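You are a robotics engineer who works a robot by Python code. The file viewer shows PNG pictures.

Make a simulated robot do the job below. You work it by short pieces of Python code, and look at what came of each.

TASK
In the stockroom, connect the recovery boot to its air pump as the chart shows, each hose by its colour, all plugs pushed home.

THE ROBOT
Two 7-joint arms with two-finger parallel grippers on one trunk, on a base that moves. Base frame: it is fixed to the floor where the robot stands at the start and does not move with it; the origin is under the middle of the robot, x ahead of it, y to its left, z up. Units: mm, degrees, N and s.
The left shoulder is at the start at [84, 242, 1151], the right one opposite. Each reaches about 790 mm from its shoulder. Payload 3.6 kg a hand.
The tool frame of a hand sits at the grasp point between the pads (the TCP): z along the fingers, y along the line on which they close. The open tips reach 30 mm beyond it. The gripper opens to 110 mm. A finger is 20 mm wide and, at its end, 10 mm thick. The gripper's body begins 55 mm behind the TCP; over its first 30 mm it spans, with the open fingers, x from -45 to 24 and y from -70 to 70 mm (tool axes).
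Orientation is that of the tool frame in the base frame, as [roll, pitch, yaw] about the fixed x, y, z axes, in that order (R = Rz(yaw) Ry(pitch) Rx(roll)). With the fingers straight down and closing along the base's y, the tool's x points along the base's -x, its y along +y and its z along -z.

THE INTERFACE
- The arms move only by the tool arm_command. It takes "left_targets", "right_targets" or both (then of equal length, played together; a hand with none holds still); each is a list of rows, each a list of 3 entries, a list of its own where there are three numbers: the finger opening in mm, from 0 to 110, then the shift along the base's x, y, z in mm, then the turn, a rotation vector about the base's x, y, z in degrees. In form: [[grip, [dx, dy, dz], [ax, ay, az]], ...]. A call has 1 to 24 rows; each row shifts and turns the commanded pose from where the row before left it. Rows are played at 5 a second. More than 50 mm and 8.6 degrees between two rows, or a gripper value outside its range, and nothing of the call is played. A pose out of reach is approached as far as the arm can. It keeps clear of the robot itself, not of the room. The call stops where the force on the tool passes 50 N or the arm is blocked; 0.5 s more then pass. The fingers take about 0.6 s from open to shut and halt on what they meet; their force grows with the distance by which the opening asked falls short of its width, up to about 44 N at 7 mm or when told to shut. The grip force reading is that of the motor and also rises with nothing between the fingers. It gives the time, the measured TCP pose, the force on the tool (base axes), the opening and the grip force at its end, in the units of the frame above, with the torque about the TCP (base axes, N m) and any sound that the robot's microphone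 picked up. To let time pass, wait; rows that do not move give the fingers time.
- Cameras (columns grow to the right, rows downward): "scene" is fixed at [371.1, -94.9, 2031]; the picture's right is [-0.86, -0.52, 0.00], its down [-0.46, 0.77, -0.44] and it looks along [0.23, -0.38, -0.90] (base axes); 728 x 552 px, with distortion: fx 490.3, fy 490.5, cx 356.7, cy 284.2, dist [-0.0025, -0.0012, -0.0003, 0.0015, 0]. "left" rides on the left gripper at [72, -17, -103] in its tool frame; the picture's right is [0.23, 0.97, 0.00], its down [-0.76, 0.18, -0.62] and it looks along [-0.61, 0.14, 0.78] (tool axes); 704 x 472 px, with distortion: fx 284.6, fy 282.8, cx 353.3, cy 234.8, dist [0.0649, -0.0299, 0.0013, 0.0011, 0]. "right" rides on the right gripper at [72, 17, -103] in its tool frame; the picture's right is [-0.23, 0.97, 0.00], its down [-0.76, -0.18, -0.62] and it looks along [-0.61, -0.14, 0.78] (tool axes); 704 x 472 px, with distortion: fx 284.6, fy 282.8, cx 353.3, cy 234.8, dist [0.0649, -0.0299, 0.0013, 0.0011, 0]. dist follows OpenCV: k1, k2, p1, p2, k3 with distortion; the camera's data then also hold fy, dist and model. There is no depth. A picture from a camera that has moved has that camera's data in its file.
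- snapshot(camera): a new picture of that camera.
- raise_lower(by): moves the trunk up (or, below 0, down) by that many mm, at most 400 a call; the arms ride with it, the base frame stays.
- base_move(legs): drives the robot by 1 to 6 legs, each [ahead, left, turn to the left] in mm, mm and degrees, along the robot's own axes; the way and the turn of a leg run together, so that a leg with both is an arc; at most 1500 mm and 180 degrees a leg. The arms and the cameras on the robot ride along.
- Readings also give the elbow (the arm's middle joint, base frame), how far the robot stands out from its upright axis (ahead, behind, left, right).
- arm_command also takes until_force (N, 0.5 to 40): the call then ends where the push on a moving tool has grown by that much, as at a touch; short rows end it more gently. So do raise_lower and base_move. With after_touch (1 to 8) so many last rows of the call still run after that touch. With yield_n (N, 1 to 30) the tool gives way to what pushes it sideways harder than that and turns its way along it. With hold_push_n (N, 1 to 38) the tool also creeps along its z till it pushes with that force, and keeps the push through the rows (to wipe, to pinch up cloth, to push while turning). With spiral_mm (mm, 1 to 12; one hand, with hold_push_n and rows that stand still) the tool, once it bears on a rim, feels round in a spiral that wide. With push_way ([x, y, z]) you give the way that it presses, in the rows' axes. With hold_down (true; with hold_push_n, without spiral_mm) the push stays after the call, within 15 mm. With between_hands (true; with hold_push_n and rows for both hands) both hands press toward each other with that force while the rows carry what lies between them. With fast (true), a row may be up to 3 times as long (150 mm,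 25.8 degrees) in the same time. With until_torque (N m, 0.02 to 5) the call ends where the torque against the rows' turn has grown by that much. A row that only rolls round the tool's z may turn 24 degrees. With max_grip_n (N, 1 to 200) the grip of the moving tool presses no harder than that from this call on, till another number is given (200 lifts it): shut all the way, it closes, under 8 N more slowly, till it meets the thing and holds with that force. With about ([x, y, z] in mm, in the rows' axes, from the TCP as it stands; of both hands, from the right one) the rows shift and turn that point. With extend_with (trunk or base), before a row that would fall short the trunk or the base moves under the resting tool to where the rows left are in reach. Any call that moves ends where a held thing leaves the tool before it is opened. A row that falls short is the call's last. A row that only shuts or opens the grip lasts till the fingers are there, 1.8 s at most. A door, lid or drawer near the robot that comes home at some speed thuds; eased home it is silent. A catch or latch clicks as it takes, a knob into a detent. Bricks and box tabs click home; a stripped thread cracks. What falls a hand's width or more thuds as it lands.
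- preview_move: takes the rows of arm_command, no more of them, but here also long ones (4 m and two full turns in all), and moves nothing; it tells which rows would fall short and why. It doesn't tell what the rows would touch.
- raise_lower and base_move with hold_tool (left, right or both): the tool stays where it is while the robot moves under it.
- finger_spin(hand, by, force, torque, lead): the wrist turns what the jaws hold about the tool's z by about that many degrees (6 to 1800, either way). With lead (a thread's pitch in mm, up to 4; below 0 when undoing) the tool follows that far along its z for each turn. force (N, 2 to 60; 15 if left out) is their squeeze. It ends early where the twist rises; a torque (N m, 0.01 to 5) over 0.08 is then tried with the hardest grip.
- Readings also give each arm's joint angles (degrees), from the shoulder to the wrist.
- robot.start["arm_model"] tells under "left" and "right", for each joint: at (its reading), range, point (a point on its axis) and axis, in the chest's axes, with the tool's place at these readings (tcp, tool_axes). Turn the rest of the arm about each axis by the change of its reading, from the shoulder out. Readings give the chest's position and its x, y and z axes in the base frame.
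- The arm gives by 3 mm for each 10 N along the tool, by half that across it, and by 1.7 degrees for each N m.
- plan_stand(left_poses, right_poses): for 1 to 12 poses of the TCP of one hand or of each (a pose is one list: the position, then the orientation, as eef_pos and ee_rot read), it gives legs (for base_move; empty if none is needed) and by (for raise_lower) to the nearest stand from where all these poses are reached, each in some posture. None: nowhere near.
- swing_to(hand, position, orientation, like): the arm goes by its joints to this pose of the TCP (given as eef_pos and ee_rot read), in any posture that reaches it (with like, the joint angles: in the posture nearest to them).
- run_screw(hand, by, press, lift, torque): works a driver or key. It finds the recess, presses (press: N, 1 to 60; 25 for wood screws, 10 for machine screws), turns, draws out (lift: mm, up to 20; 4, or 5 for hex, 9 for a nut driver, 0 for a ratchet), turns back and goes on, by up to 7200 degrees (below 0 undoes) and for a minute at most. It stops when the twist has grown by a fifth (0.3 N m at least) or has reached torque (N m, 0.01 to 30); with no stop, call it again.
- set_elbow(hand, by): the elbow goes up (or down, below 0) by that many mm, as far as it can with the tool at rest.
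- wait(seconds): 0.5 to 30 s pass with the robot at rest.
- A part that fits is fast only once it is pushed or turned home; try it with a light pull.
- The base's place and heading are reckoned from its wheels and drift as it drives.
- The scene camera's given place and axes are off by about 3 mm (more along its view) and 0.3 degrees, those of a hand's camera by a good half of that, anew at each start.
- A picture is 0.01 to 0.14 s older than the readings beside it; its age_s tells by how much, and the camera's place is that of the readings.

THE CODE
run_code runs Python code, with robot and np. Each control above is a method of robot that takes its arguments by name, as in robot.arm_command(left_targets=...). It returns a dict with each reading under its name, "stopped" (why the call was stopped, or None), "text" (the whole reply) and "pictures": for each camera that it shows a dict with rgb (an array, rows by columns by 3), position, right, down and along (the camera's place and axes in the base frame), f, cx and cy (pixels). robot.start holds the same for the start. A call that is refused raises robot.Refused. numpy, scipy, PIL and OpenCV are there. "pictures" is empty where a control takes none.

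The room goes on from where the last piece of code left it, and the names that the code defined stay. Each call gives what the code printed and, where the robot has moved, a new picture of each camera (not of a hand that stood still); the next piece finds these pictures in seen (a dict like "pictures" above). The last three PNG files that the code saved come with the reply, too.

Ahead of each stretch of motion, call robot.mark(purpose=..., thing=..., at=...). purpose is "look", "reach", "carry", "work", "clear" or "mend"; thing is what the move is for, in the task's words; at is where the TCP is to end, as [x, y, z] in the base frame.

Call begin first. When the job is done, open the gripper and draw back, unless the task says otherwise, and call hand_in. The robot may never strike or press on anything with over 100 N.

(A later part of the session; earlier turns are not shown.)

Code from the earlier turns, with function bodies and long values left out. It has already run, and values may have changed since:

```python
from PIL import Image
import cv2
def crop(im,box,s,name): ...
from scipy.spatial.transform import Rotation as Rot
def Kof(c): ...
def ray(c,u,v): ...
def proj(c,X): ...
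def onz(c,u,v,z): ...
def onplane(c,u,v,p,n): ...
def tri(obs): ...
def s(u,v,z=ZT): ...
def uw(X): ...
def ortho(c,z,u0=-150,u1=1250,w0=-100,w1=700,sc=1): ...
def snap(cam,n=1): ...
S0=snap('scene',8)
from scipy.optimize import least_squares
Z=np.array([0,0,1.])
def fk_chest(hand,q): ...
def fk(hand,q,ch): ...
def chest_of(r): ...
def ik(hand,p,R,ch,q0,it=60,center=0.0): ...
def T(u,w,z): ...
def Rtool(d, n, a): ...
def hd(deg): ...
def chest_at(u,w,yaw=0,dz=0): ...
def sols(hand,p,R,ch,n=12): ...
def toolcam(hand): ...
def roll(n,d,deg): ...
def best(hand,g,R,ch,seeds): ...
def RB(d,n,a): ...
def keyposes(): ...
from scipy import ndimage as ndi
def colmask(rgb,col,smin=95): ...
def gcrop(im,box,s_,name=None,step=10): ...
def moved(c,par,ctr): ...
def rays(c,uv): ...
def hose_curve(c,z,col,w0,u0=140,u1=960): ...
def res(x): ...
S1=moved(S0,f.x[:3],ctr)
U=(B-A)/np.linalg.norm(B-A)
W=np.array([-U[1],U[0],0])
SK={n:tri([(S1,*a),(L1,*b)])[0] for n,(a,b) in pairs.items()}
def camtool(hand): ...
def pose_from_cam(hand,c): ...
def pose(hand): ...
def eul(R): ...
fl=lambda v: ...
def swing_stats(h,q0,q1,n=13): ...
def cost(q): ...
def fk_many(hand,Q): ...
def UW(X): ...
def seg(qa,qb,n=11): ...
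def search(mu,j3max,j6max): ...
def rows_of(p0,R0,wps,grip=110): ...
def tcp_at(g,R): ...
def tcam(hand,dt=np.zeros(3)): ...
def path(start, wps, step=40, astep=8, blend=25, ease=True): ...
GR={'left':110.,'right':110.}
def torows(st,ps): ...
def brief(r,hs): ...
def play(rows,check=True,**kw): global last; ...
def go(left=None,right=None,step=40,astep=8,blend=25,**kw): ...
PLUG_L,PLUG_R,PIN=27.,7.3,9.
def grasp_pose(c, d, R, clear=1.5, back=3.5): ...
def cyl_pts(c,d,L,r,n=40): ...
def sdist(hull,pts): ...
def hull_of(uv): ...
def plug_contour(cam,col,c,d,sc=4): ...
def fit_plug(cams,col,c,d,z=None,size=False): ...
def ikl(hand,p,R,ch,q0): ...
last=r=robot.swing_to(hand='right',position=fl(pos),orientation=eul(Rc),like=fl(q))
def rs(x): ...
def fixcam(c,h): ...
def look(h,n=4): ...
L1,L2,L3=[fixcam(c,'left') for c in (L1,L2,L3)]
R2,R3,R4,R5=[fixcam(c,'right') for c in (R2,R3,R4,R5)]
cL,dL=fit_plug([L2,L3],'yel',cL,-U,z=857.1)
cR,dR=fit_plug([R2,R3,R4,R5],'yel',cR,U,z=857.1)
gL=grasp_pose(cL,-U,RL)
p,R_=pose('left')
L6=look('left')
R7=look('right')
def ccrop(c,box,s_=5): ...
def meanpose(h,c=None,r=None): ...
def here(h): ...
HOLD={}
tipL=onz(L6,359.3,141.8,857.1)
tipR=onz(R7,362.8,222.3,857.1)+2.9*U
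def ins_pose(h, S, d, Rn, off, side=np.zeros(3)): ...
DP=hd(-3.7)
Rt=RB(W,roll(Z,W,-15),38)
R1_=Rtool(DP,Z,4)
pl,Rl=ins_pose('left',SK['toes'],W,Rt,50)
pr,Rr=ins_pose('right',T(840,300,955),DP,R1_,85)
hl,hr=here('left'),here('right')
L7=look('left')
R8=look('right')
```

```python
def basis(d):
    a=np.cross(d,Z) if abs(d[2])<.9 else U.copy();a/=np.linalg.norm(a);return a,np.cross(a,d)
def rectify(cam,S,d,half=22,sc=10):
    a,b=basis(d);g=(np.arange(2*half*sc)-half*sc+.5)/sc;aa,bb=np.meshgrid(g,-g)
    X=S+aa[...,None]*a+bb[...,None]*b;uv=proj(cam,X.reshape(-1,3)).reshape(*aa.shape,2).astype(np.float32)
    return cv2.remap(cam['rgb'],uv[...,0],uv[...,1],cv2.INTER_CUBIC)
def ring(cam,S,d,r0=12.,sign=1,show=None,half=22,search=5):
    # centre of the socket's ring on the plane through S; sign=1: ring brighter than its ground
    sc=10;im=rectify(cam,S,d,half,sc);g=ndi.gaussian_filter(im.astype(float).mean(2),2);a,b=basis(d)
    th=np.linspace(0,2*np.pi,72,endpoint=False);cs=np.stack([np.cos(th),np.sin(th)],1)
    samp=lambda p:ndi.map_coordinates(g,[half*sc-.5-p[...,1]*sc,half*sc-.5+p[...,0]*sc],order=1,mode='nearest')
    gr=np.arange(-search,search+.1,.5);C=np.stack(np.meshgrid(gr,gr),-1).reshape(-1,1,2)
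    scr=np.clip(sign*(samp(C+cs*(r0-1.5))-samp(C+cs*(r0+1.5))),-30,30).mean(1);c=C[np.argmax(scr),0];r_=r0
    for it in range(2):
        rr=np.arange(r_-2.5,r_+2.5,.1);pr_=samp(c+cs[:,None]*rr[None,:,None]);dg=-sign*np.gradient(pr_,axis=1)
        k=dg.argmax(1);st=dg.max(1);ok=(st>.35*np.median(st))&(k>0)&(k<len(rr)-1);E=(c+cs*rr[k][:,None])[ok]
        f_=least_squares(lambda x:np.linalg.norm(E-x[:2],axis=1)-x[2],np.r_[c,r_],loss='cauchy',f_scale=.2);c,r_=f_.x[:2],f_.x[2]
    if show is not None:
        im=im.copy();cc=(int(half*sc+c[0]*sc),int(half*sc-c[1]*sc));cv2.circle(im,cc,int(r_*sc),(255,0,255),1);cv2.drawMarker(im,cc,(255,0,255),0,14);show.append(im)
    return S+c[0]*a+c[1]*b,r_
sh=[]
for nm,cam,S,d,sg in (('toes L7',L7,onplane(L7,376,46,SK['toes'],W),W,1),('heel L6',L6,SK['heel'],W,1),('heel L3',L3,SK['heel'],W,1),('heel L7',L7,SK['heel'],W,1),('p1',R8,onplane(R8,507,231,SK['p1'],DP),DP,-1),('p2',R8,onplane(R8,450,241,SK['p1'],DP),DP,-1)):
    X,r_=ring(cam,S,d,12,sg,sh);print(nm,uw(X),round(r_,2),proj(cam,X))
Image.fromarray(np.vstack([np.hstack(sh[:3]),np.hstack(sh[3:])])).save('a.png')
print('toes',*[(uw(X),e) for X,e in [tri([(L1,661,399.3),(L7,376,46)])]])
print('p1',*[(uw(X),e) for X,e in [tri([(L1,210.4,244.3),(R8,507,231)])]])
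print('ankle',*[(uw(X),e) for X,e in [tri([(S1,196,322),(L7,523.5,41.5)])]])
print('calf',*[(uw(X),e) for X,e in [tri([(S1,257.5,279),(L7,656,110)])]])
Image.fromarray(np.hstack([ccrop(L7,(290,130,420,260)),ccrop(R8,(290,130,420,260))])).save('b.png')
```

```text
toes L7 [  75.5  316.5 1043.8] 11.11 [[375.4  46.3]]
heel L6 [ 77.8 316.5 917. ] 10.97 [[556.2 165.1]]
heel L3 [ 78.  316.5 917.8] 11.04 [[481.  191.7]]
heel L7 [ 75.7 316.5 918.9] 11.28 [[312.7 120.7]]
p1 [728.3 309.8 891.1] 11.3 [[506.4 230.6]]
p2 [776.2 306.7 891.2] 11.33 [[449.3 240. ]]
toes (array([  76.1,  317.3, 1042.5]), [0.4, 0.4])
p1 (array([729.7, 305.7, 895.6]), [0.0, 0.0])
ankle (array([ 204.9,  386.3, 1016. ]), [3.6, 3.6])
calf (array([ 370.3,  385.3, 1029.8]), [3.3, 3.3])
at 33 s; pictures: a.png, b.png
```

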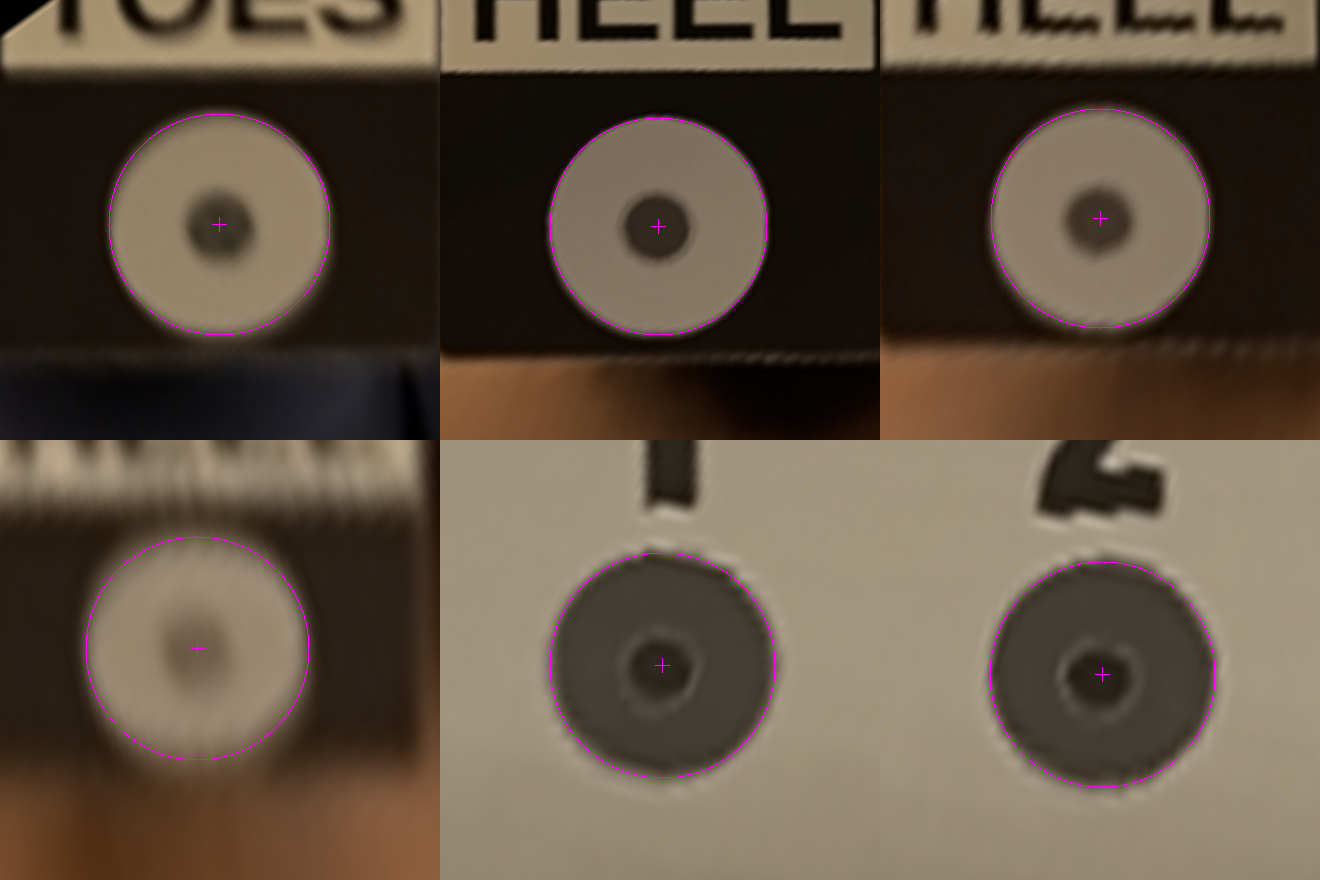

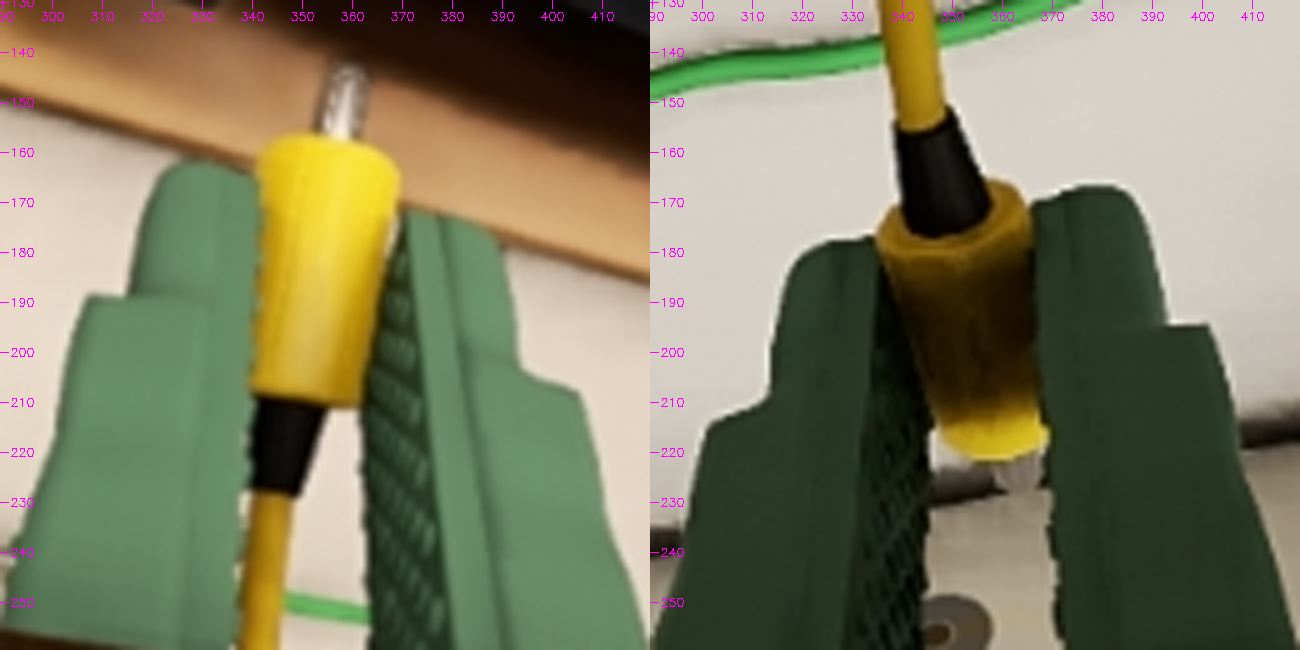

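```python
SK['toes']=T(75.8,316.6,1043.4)
pl,Rl=ins_pose('left',SK['toes'],W,Rt,8)
robot.mark(purpose='carry',thing='yellow plug to TOES socket',at=fl(pl))
r=go(left=[(pl,Rl,0)],step=20)
L8=look('left')
def ring_depth(cam,S,d,sign,show=None,R0=11.05,**kw):
    X,r_=ring(cam,S,d,R0,sign,show,**kw);o=cam['position'];return X,o+(X-o)*R0/r_,r_
def tipw(h,c): return c['tcp']+c['R']@HOLD[h][0]
sh=[];X,Xs,r_=ring_depth(L8,SK['toes'],W,1,sh);print('plane',uw(X),'by size',uw(Xs),r_,'tip',uw(tipw('left',L8)))
X7,_=ring(L7,SK['toes'],W,11,1);print('tri',*[(uw(Y),e) for Y,e in [tri([(L7,*proj(L7,X7)[0]),(L8,*proj(L8,X)[0])])]])
Image.fromarray(np.hstack([sh[0],ccrop(L8,(310,90,420,200),4)])).save('a.png')
```

```text
t 34.6 stopped: None left joints allow a turn about the tool's z of: [160.0, -170.0]
  left uw [  71.   268.6 1064.4] F(u,w,z) [ 0.2  0.1 -0.5] grip 13.0 43.9 q [ 118.   71. -104.   80.  -94.   63.   -5.]
plane [  74.2  316.6 1047.3] by size [  75.4  318.  1044. ] 10.786397084087687 tip [  75.9  309.4 1043.4]
tri (array([  77.6,  320.4, 1038.3]), [0.0, 0.0])
at 35 s; pictures: scene, left, a.png
```

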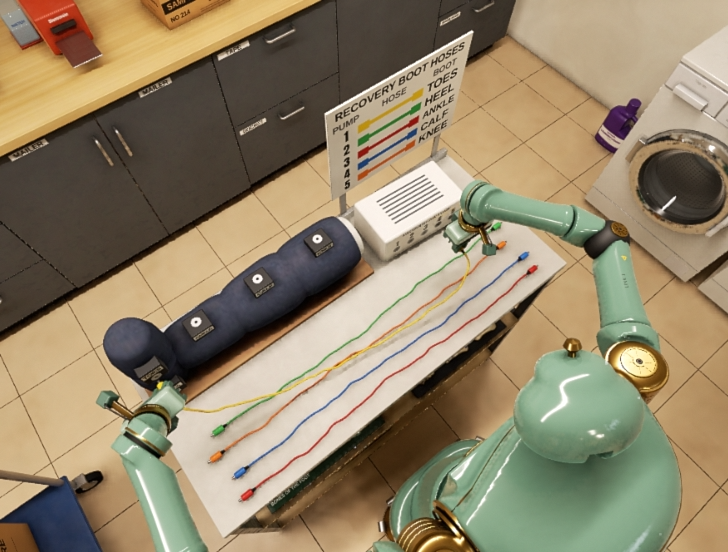

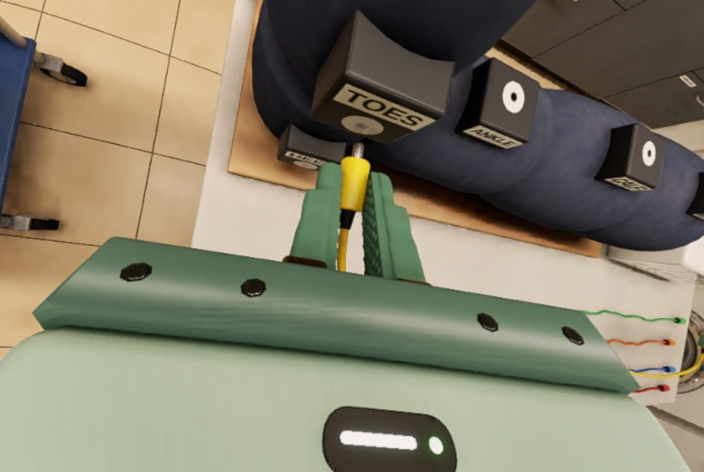

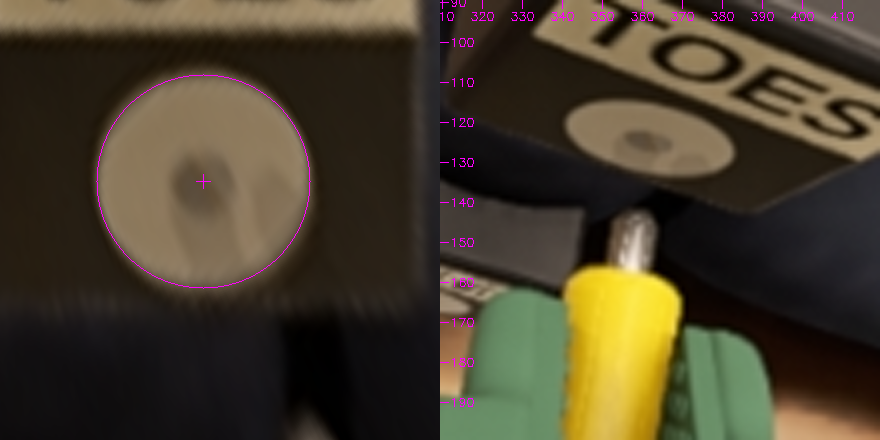

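```python
def slide_in(h,Sx,d,c,until=8,extra=4,step=2.):
    e=Sx-tipw(h,c);gap=e@d;lat=e-d*gap;print('gap',round(gap,1),'lateral',np.array([lat@U,lat@W,lat[2]]))
    n0=max(1,int((gap-2)//3));rows=[[0,fl((lat+d*(gap-2))/n0),[0,0,0]]]*n0
    n=int(np.ceil((2+PIN+extra)/step));rows+=[[0,fl(d*step),[0,0,0]]]*n
    r=play({h:rows},until_force=until);c2=look(h);print('depth of tip',round((tipw(h,c2)-Sx)@d,1));return c2
PIN=10.5;SK['toes']=Xs
robot.mark(purpose='work',thing='yellow plug into TOES socket',at=fl(pl+W*19))
L9=slide_in('left',Xs,W,L8)
print(last['text'])
Image.fromarray(ccrop(L9,(300,110,420,230),6)).save('a.png')
```

```text
gap 8.6 lateral [-0.5 -0.   0.6]
t 37.0 stopped: stopped in row 7 (left hand): the force on the tool changed by as much as was asked; the commanded pose now lies on the row's line, as far along as the tool got left joints allow a turn about the tool's z of: [160.0, -180.0] stopped in row 7 (left hand): the force on the tool changed by as much as was asked; the commanded pose now lies on the row's line, as far along as the tool got
  left uw [  70.8  279.2 1065.4] F(u,w,z) [-0.7 -3.  -0.6] grip 13.0 44.1 q [ 117.   68. -103.   76.  -93.   64.   -7.]
depth of tip 0.9
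t: 37.0
left_eef_pos: [833.8, -108.5, 1065.4]
left_ee_rot: [161.1, -35.9, -10.0]
left_force: [-2.5, 1.7, -0.6]
left_wrist_torque: [0.02, 0.1, 0.02]
left_grip_width: 13.0
left_gripper_force: 44.1
left_joint angles: [117.2, 68.0, -103.4, 76.1, -93.2, 64.1, -6.8]
left_elbow: [475.9, 81.8, 1187.7]
right_eef_pos: [468.0, -782.3, 982.3]
right_ee_rot: [-179.8, 4.1, 154.7]
right_force: [0.5, 0.0, -0.3]
right_wrist_torque: [0.0, 0.0, -0.05]
right_grip_width: 13.4
right_gripper_force: 44.4
right_joint angles: [87.8, 50.4, -69.5, 96.8, 122.7, -122.9, 89.9]
right_elbow: [183.1, -856.7, 1117.6]
left joints allow a turn about the tool's z of: [160.0, -180.0]
trunk travel left (down, up): [-269.0, 494.0]
robot x, y, heading: [79.9, -315.5, -21.7]
stands out: [653.0, 310.0, 585.0, 539.0]
chest position: [135.7, -338.4, 1155.9]
chest axes: [[0.9145, -0.3642, -0.1764], [0.37, 0.929, -0.0001], [0.164, -0.0652, 0.9843]]
stopped in row 7 (left hand): the force on the tool changed by as much as was asked; the commanded pose now lies on the row's line, as far along as the tool got
at 37 s; pictures: scene, left, a.png
```

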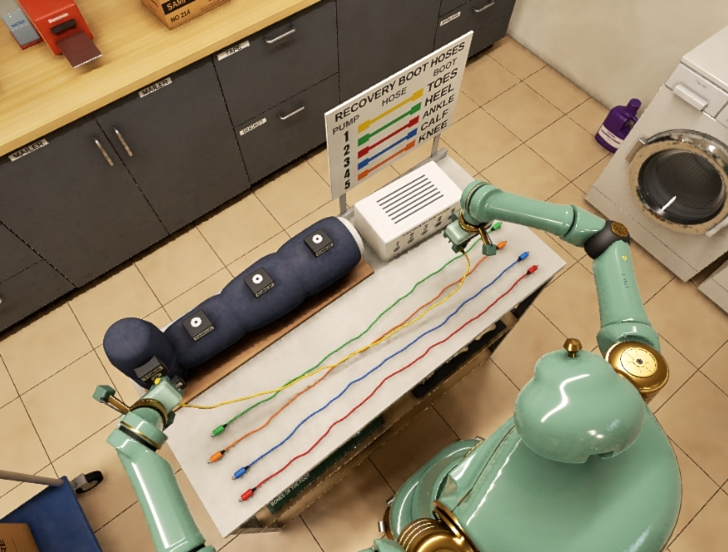

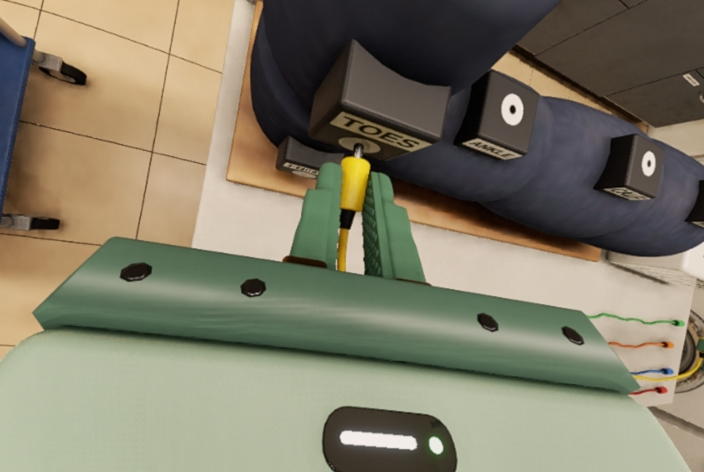

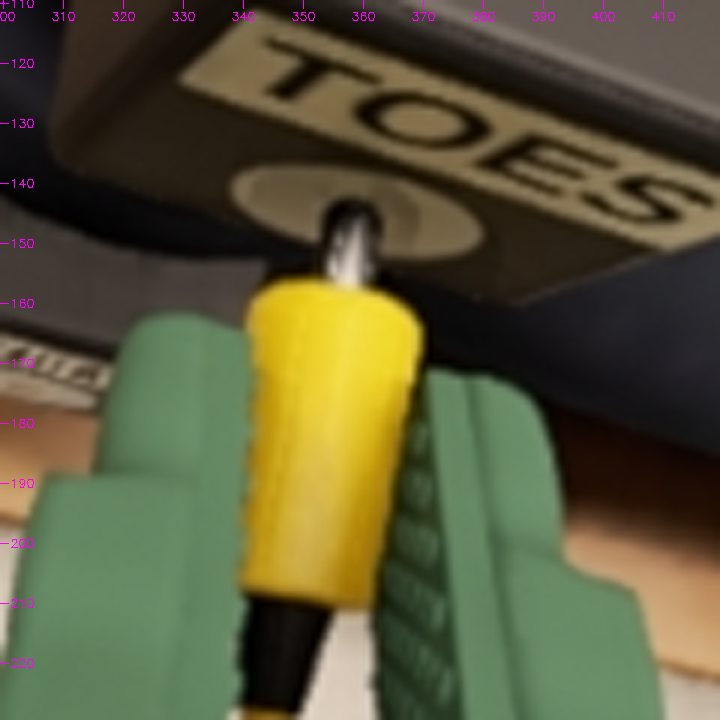

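```python
def press(h,d,Sx,F=20,sp=3,n=4):
    kw=dict(hold_push_n=F,push_way=fl(d))
    if sp: kw['spiral_mm']=sp
    r=play({h:[[0,[0,0,0],[0,0,0]]]*n},check=False,**kw);c2=look(h);e=tipw(h,c2)-Sx
    print('depth of tip',round(e@d,1),'off axis',np.array([(e-d*(e@d))@v for v in (U,W,Z)]));return c2
L10=press('left',W,Xs)
Image.fromarray(ccrop(L10,(300,110,420,230),6)).save('a.png')
```

```text
t 42.0 stopped: stopped in row 4 (left hand): it sank and bears again, or is held from two sides; the commanded pose is now the measured one left_mean force: [-7.67, 2.87, -1.25] right_mean force: [0.07, 0.28, -0.18] left joints allow a turn about the tool's z of: [160.0, -180.0] the left tool went since the first touch: [9.2, -3.5, 0.5] heard: snap stopped in row 4 (left hand): it sank and bears again, or is held from two sides; the commanded pose is now the measured one
  left uw [  71.3  288.9 1064.6] F(u,w,z) [ 0.4 -6.3  2.7] grip 13.4 44.5 q [ 117.   64. -103.   69.  -91.   69.  -12.]
depth of tip 10.0 off axis [ 1.4 -0.  -2.9]
at 42 s; pictures: scene, left, a.png
```

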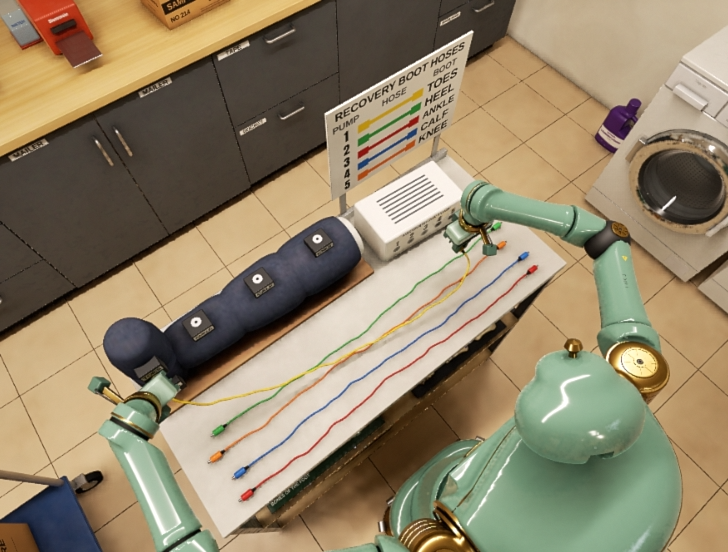

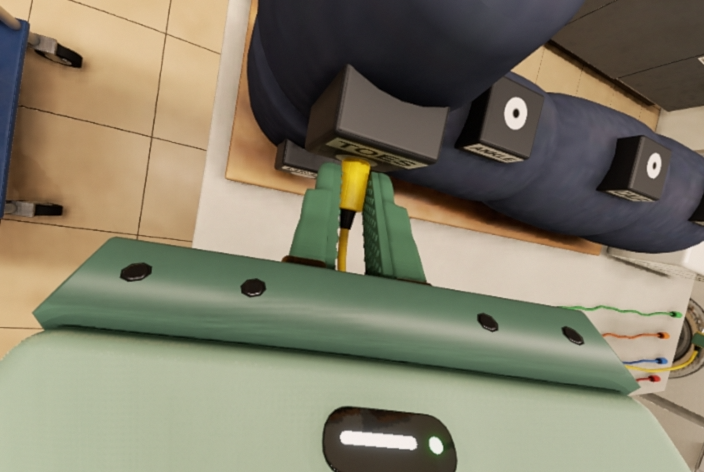

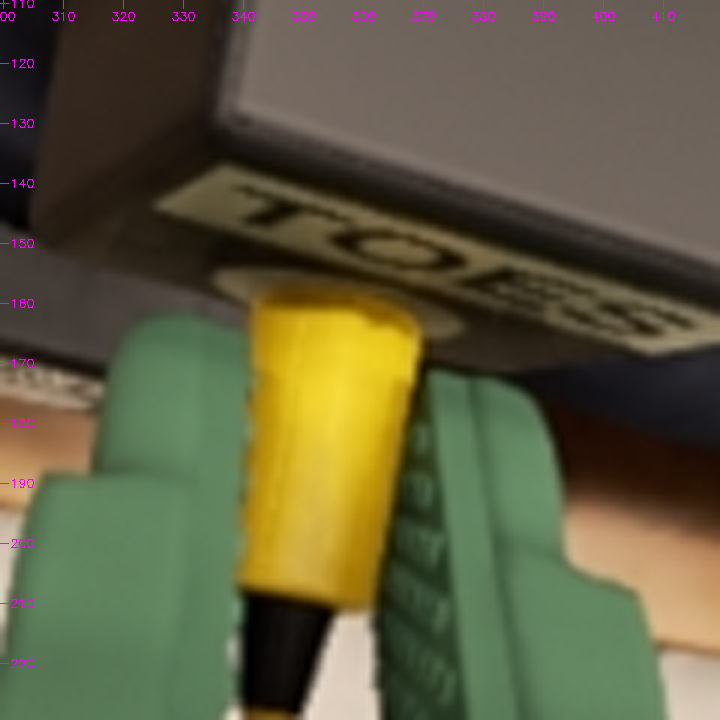

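```python
def pull(h,d,Sx,mm=2.):
    r=play({h:[[0,fl(-d*mm/2),[0,0,0]]]*2+[[0,[0,0,0],[0,0,0]]]*2},check=False);c2=look(h)
    F=np.array(r.get(h+'_mean force',r[h+'_force']));print('pull felt',round(F@d,1),'N; depth of tip',round((tipw(h,c2)-Sx)@d,1));return c2
def brief(r,hs):
    print('t',r['t'],'stopped:',r['stopped'],*[f'| {k}: {v}' for k,v in r.items() if k not in robot.start and k not in('pictures','text') and 'allow a turn' not in k and not k.startswith('stopped') and 'mean' not in k])
    for h in hs:
        print(' ',h,'uw',uw(np.array(r[h+'_eef_pos'])),'F(u,w,z)',np.array([np.array(r.get(h+'_mean force',r[h+'_force']))@v for v in (U,W,Z)]),'grip',r[h+'_grip_width'],r[h+'_gripper_force'],'q',np.round(r[h+'_joint angles']))
robot.mark(purpose='work',thing='light pull on the yellow plug in TOES',at=fl(L10['tcp']-2*W))
L11=pull('left',W,Xs)
Sx=snap('scene',3)
Image.fromarray(np.hstack([ccrop(L10,(320,130,400,230),6),ccrop(L11,(320,130,400,230),6)])).save('a.png')
gcrop(Sx['rgb'],(90,200,560,520),3,'b.png',20)
```

```text
t 43.0 stopped: None
  left uw [  71.4  288.8 1064.4] F(u,w,z) [ 0.1 -1.8  2.1] grip 13.4 44.7 q [ 117.   64. -103.   69.  -91.   69.  -12.]
pull felt -1.8 N; depth of tip 10.3
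at 43 s; pictures: scene, a.png, b.png
```

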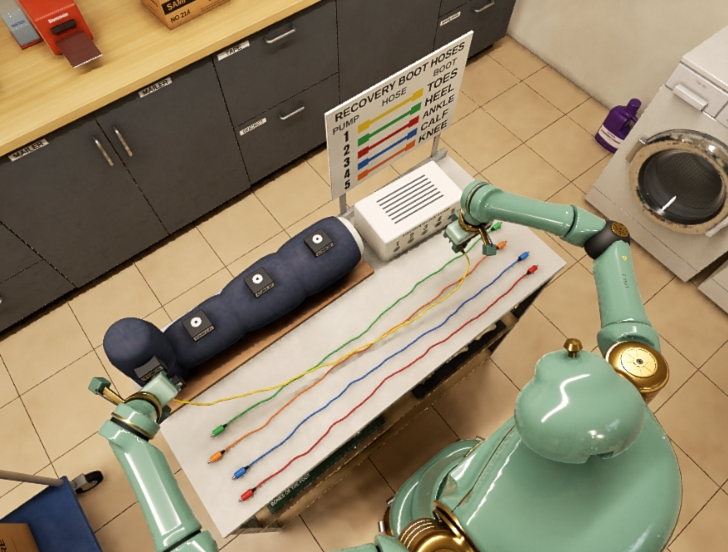

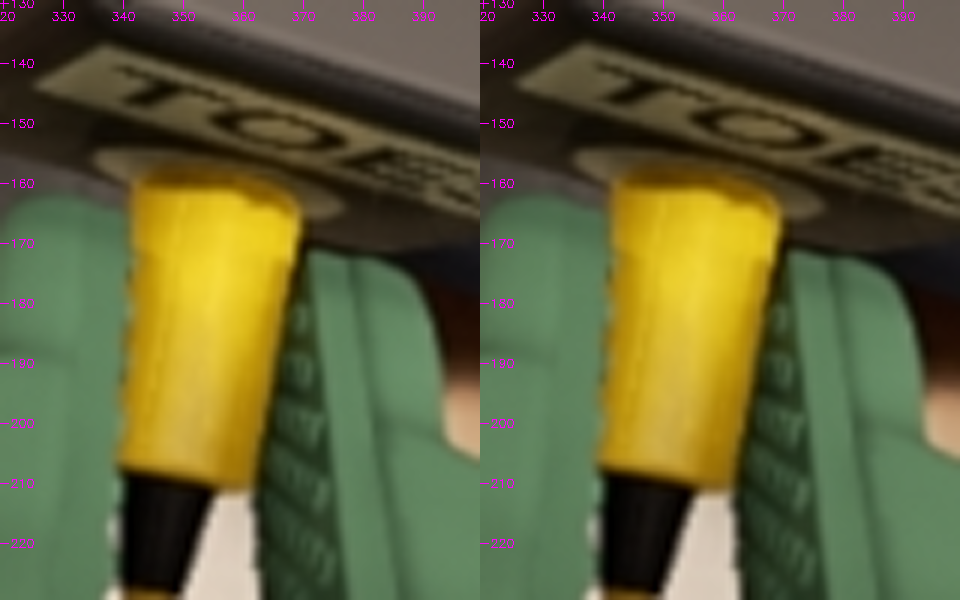

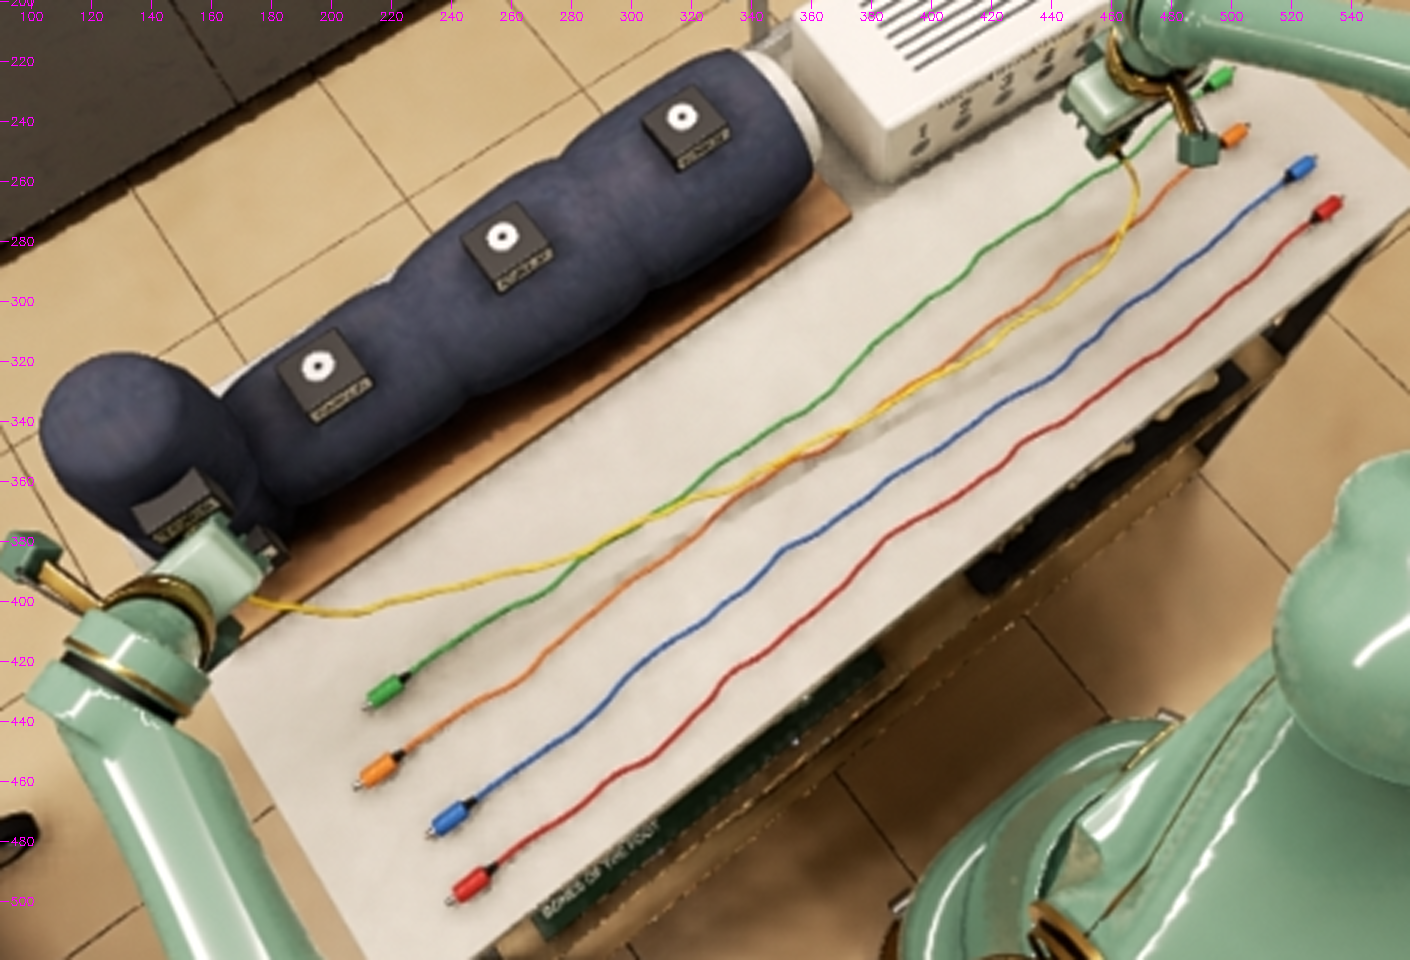

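```python
L11=pull('left',W,Xs,1.6)
Fp=np.array(last['left_mean force'])@W
if Fp>1.5:
    hl=here('left')
    robot.mark(purpose='clear',thing='yellow plug in TOES',at=fl(hl[0]-hl[1][:,2]*60-W*40))
    r=play({'left':[[32,[0,0,0],[0,0,0]]]},check=False)
    SK['p1']=T(729.3,307,893.5)
    pv,Rv=ins_pose('right',T(795,303,945),DP,R1_,40);pr,Rr=ins_pose('right',SK['p1'],DP,R1_,18)
    robot.mark(purpose='carry',thing='yellow plug to pump socket 1',at=fl(pr))
    r=go(left=[(hl[0]-hl[1][:,2]*45,hl[1],32),(hl[0]-hl[1][:,2]*55-W*70,RB(hd(25),Z,38),34)],right=[(pv,Rv,0),(pr,Rr,0)],step=22,astep=7)
    L12=look('left');R9=look('right')
    sh=[];X,Xs1,r_=ring_depth(R9,SK['p1'],DP,-1,sh);print('plane',uw(X),'by size',uw(Xs1),r_,'tip',uw(tipw('right',R9)))
    X,Xs2,r_=ring_depth(R9,SK['p1']+46.7*np.cross(DP,Z),DP,-1,sh);print('p2 plane',uw(X),'by size',uw(Xs2),r_)
    Image.fromarray(np.hstack(sh+[ccrop(R9,(300,170,410,280),4)])).save('a.png')
```

```text
t 44.0 stopped: None
  left uw [  71.4  288.8 1064.3] F(u,w,z) [-0.6  1.5  2.9] grip 13.4 43.9 q [ 117.   64. -103.   70.  -92.   68.  -12.]
pull felt 1.5 N; depth of tip 10.1
at 44 s; pictures: scene
```

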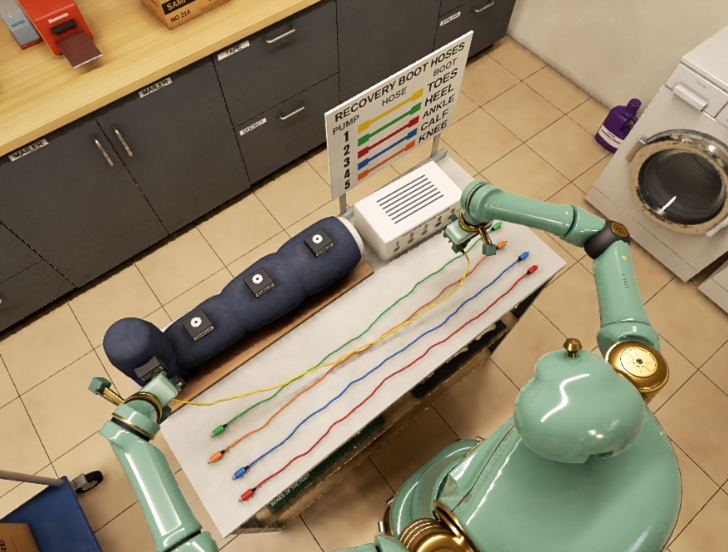

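```python
L11=pull('left',W,Xs,1.2)
Fp=np.array(last['left_mean force'])@W
if Fp>2.5:
    hl=here('left')
    robot.mark(purpose='clear',thing='yellow plug in TOES',at=fl(hl[0]-hl[1][:,2]*55-W*70))
    r=play({'left':[[32,[0,0,0],[0,0,0]]]},check=False)
    SK['p1']=T(729.3,307,893.5)
    pv,Rv=ins_pose('right',T(795,303,945),DP,R1_,40);pr,Rr=ins_pose('right',SK['p1'],DP,R1_,18)
    robot.mark(purpose='carry',thing='yellow plug to pump socket 1',at=fl(pr))
    r=go(left=[(hl[0]-hl[1][:,2]*45,hl[1],32),(hl[0]-hl[1][:,2]*55-W*70,RB(hd(25),Z,38),34)],right=[(pv,Rv,0),(pr,Rr,0)],step=22,astep=7)
    L12=look('left');R9=look('right')
    sh=[];X,Xs1,r_=ring_depth(R9,SK['p1'],DP,-1,sh);print('plane',uw(X),'by size',uw(Xs1),r_,'tip',uw(tipw('right',R9)))
    X,Xs2,r_=ring_depth(R9,SK['p1']+46.7*np.cross(DP,Z),DP,-1,sh);print('p2 plane',uw(X),'by size',uw(Xs2),r_)
    Image.fromarray(np.hstack(sh+[ccrop(R9,(300,170,410,280),4)])).save('a.png')
```

```text
t 45.0 stopped: None
  left uw [  71.4  288.7 1064.2] F(u,w,z) [-0.7  4.5  3. ] grip 13.4 44.5 q [ 117.   64. -103.   70.  -92.   68.  -11.]
pull felt 4.5 N; depth of tip 10.5
t 46.2 stopped: None
  left uw [  71.1  287.5 1065.8] F(u,w,z) [ 0.   1.  -0.2] grip 32.4 0.0 q [ 117.   64. -103.   71.  -92.   68.  -11.]
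t 48.7 stopped: None
  left uw [  59.1  185.9 1106.7] F(u,w,z) [ 0.5  0.6 -0.6] grip 33.9 0.1 q [ 133.   78. -109.  106. -137.   94.   25.]
  right uw [726.5 262.  919.7] F(u,w,z) [ 0.   1.1 -0.6] grip 13.4 43.5 q [  85.   27.  -71.   73.  108. -115.   84.]
plane [730.9 306.9 894.3] by size [730.9 306.7 894.4] 11.063204244180314 tip [729.3 289.2 892.7]
p2 plane [777.9 303.9 894.4] by size [779.5 306.5 891.7] 10.808763188841272
at 49 s; pictures: scene, right, left, a.png
```

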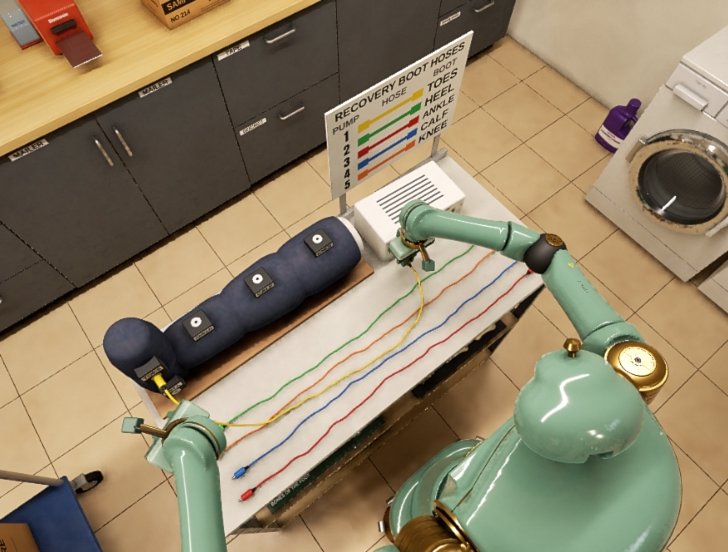

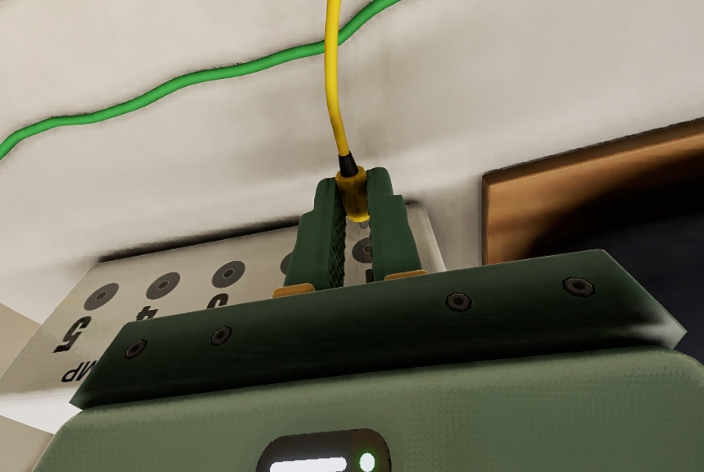

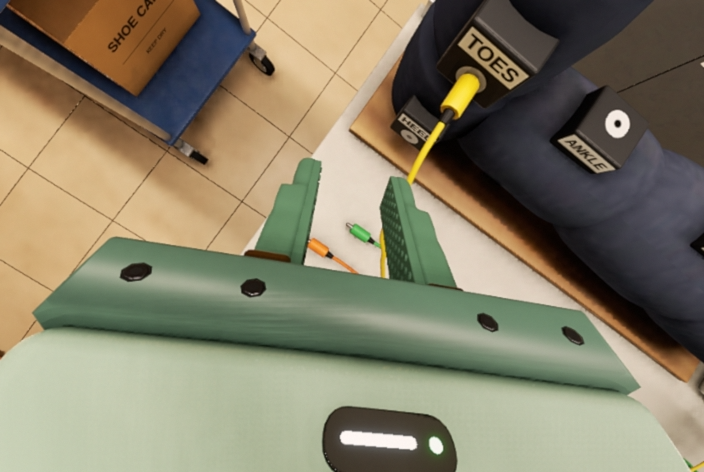

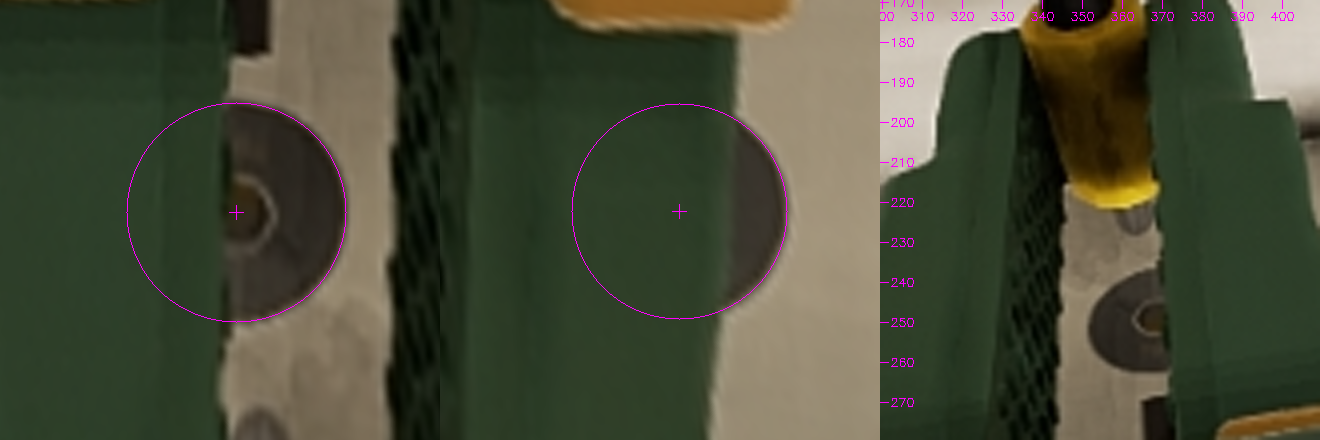

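```python
AP=np.cross(DP,Z)
for k in (2,3,4):
    X,Xs2,r_=ring_depth(R9,Xs1+46.7*k*AP,DP,-1);print(k+1,'plane',uw(X),'by size',uw(Xs2),round(r_,2))
SK['p1']=Xs1
robot.mark(purpose='work',thing='yellow plug into pump socket 1',at=fl(ins_pose('right',Xs1,DP,R1_,-PIN)[0]))
R10=slide_in('right',Xs1,DP,R9,until=5)
Image.fromarray(ccrop(R10,(310,160,410,270),7)).save('a.png')
```

```text
3 plane [824.1 300.7 894.5] by size [824.2 300.9 894.3] 11.04
4 plane [870.7 297.7 894.4] by size [871.2 298.  894.1] 11.02
5 plane [917.4 294.7 894.5] by size [917.7 294.8 894.3] 11.04
gap 17.6 lateral [ 0.4 -0.   1.7]
t 51.2 stopped: stopped in row 10 (right hand): the force on the tool changed by as much as was asked; the commanded pose now lies on the row's line, as far along as the tool got
  right uw [728.3 283.8 921.3] F(u,w,z) [ 0.6 -3.4  0. ] grip 13.4 43.9 q [  86.   23.  -70.   65.  107. -114.   79.]
depth of tip 2.1
at 51 s; pictures: scene, right, a.png
```

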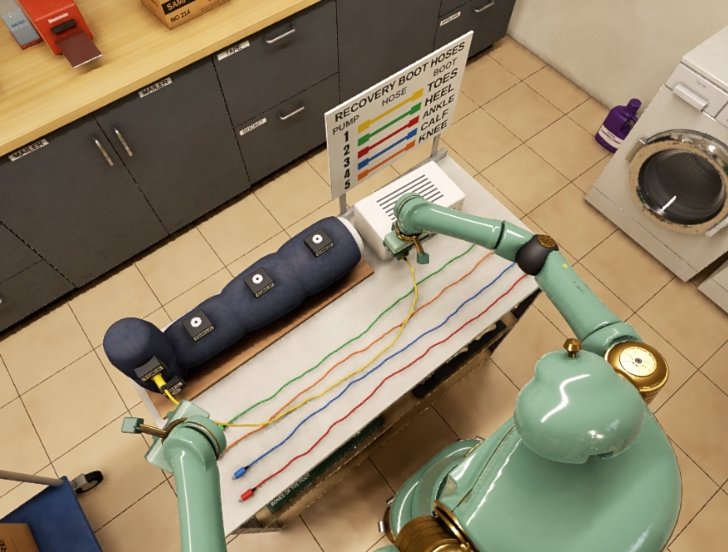

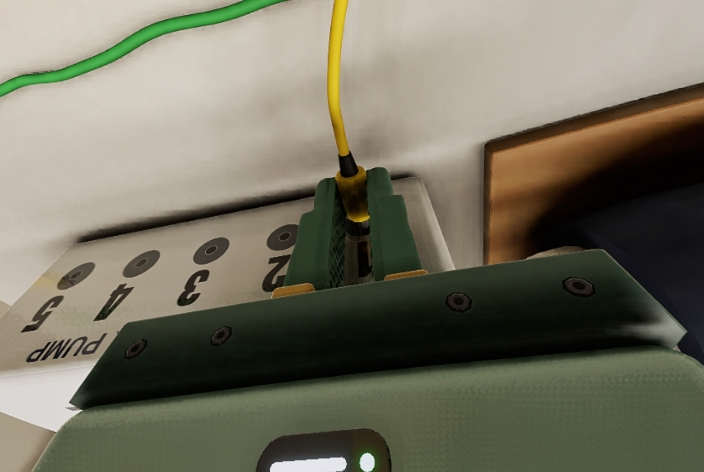

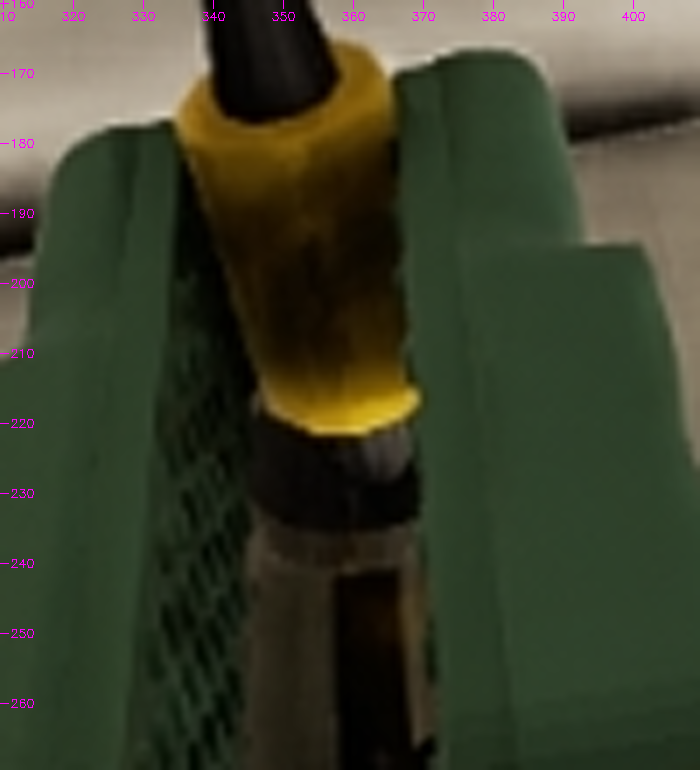

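```python
for k in range(5): SK['p%d'%(k+1)]=Xs1+46.7*k*AP
R11=press('right',DP,Xs1)
def pull_to(h,d,Sx,F=4.,k=2.8):
    F0=np.array(last.get(h+'_mean force',last[h+'_force']))@d
    return pull(h,d,Sx,float(np.clip((F-F0)/k,1,5)))
if 'snap' in str(last.get('heard')):
    robot.mark(purpose='work',thing='light pull on the yellow plug in socket 1',at=fl(R11['tcp']-2*DP))
    R12=pull_to('right',DP,Xs1,k=4.)
    Image.fromarray(np.hstack([ccrop(R11,(320,160,400,260),6),ccrop(R12,(320,160,400,260),6)])).save('a.png')
```

```text
t 58.9 stopped: stopped in row 4 (right hand): it sank and bears again, or is held from two sides; the commanded pose is now the measured one | the right tool went since the first touch: [10.5, -6.0, -3.2] | heard: snap
  right uw [729.2 295.  917.6] F(u,w,z) [-0.8 -8.2  0.1] grip 13.4 44.6 q [  87.   18.  -69.   52.  109. -116.   72.]
depth of tip 13.7 off axis [-0.8  0.  -5.4]
t 59.8 stopped: None
  right uw [729.1 294.9 917.4] F(u,w,z) [1.4 3.6 2.4] grip 13.4 43.8 q [  87.   19.  -69.   53.  109. -116.   73.]
pull felt 3.7 N; depth of tip 13.5
at 60 s; pictures: scene, right, a.png
```

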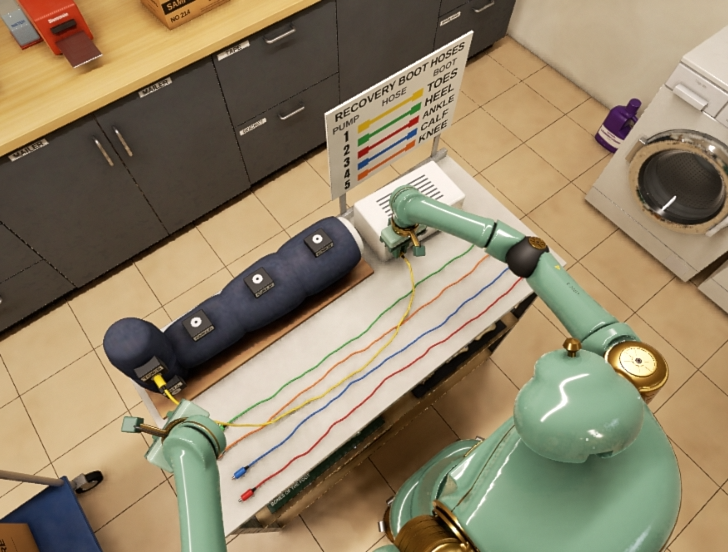

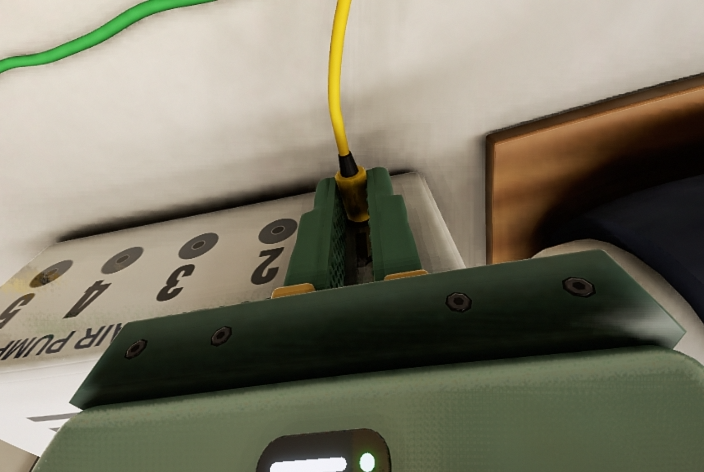

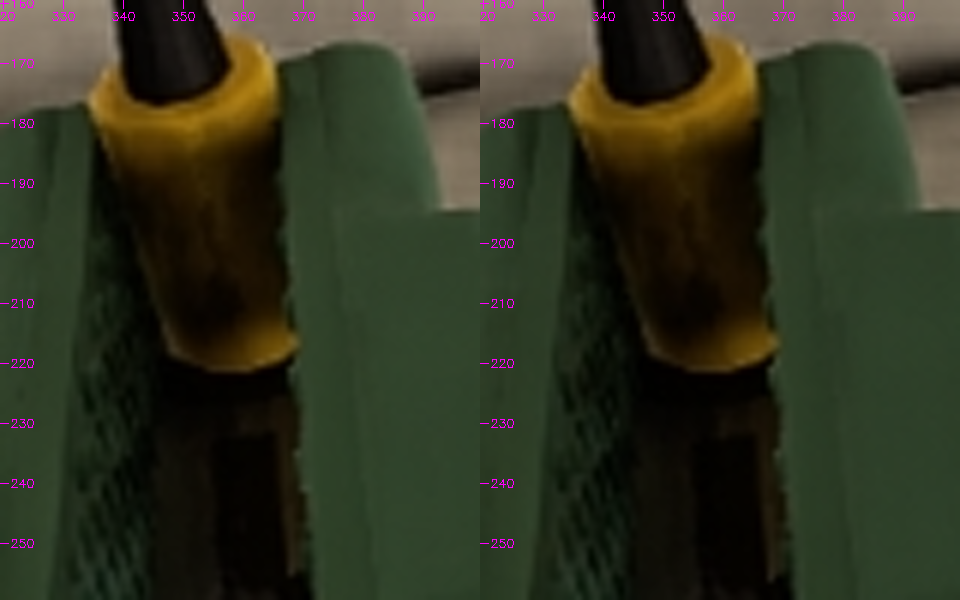

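```python
for nm,cam in (('R10',R10),('R11',R11),('R12',R12)):
    print(nm,'tip',uw(tipw('right',cam)),'tilt',np.degrees(np.arcsin((cam['R']@HOLD['right'][1])[2])).round(2))
    for k in (2,3,4):
        X,Xs2,r_=ring_depth(cam,SK['p%d'%k],DP,-1,search=8,half=26);print('  ',k,'plane',uw(X),'by size',uw(Xs2),round(r_,2))
Sx=snap('scene',4)
Image.fromarray(np.hstack([gcrop(S0['rgb'],(345,150,480,270),5),gcrop(Sx['rgb'],(345,150,480,270),5)])).save('a.png')
gcrop(Sx['rgb'],(90,200,560,520),3,'b.png',20)
```

```text
R10 tip [731.4 308.8 895.8] tilt 0.02
   2 plane [778.9 303.6 894.3] by size [777.9 302.2 896.1] 11.21
   3 plane [826.3 300.6 894.2] by size [824.6 299.2 896. ] 11.21
   4 plane [873.6 297.5 894.2] by size [871.2 296.2 896. ] 11.21
R11 tip [731.  320.4 889.1] tilt -4.55
   2 plane [775.3 303.9 896.6] by size [776.4 305.2 894.5] 10.87
   3 plane [821.5 300.9 896.1] by size [822.9 301.9 894.5] 10.91
   4 plane [868.  297.9 895.7] by size [869.3 298.5 894.7] 10.96
R12 tip [731.3 320.3 890.2] tilt -4.08
   2 plane [775.7 303.8 897.3] by size [776.6 304.9 895.6] 10.9
   3 plane [822.  300.9 896.7] by size [822.9 301.5 895.7] 10.96
   4 plane [868.8 297.8 896.3] by size [869.1 298.  896. ] 11.03
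at 60 s; pictures: a.png, b.png
```

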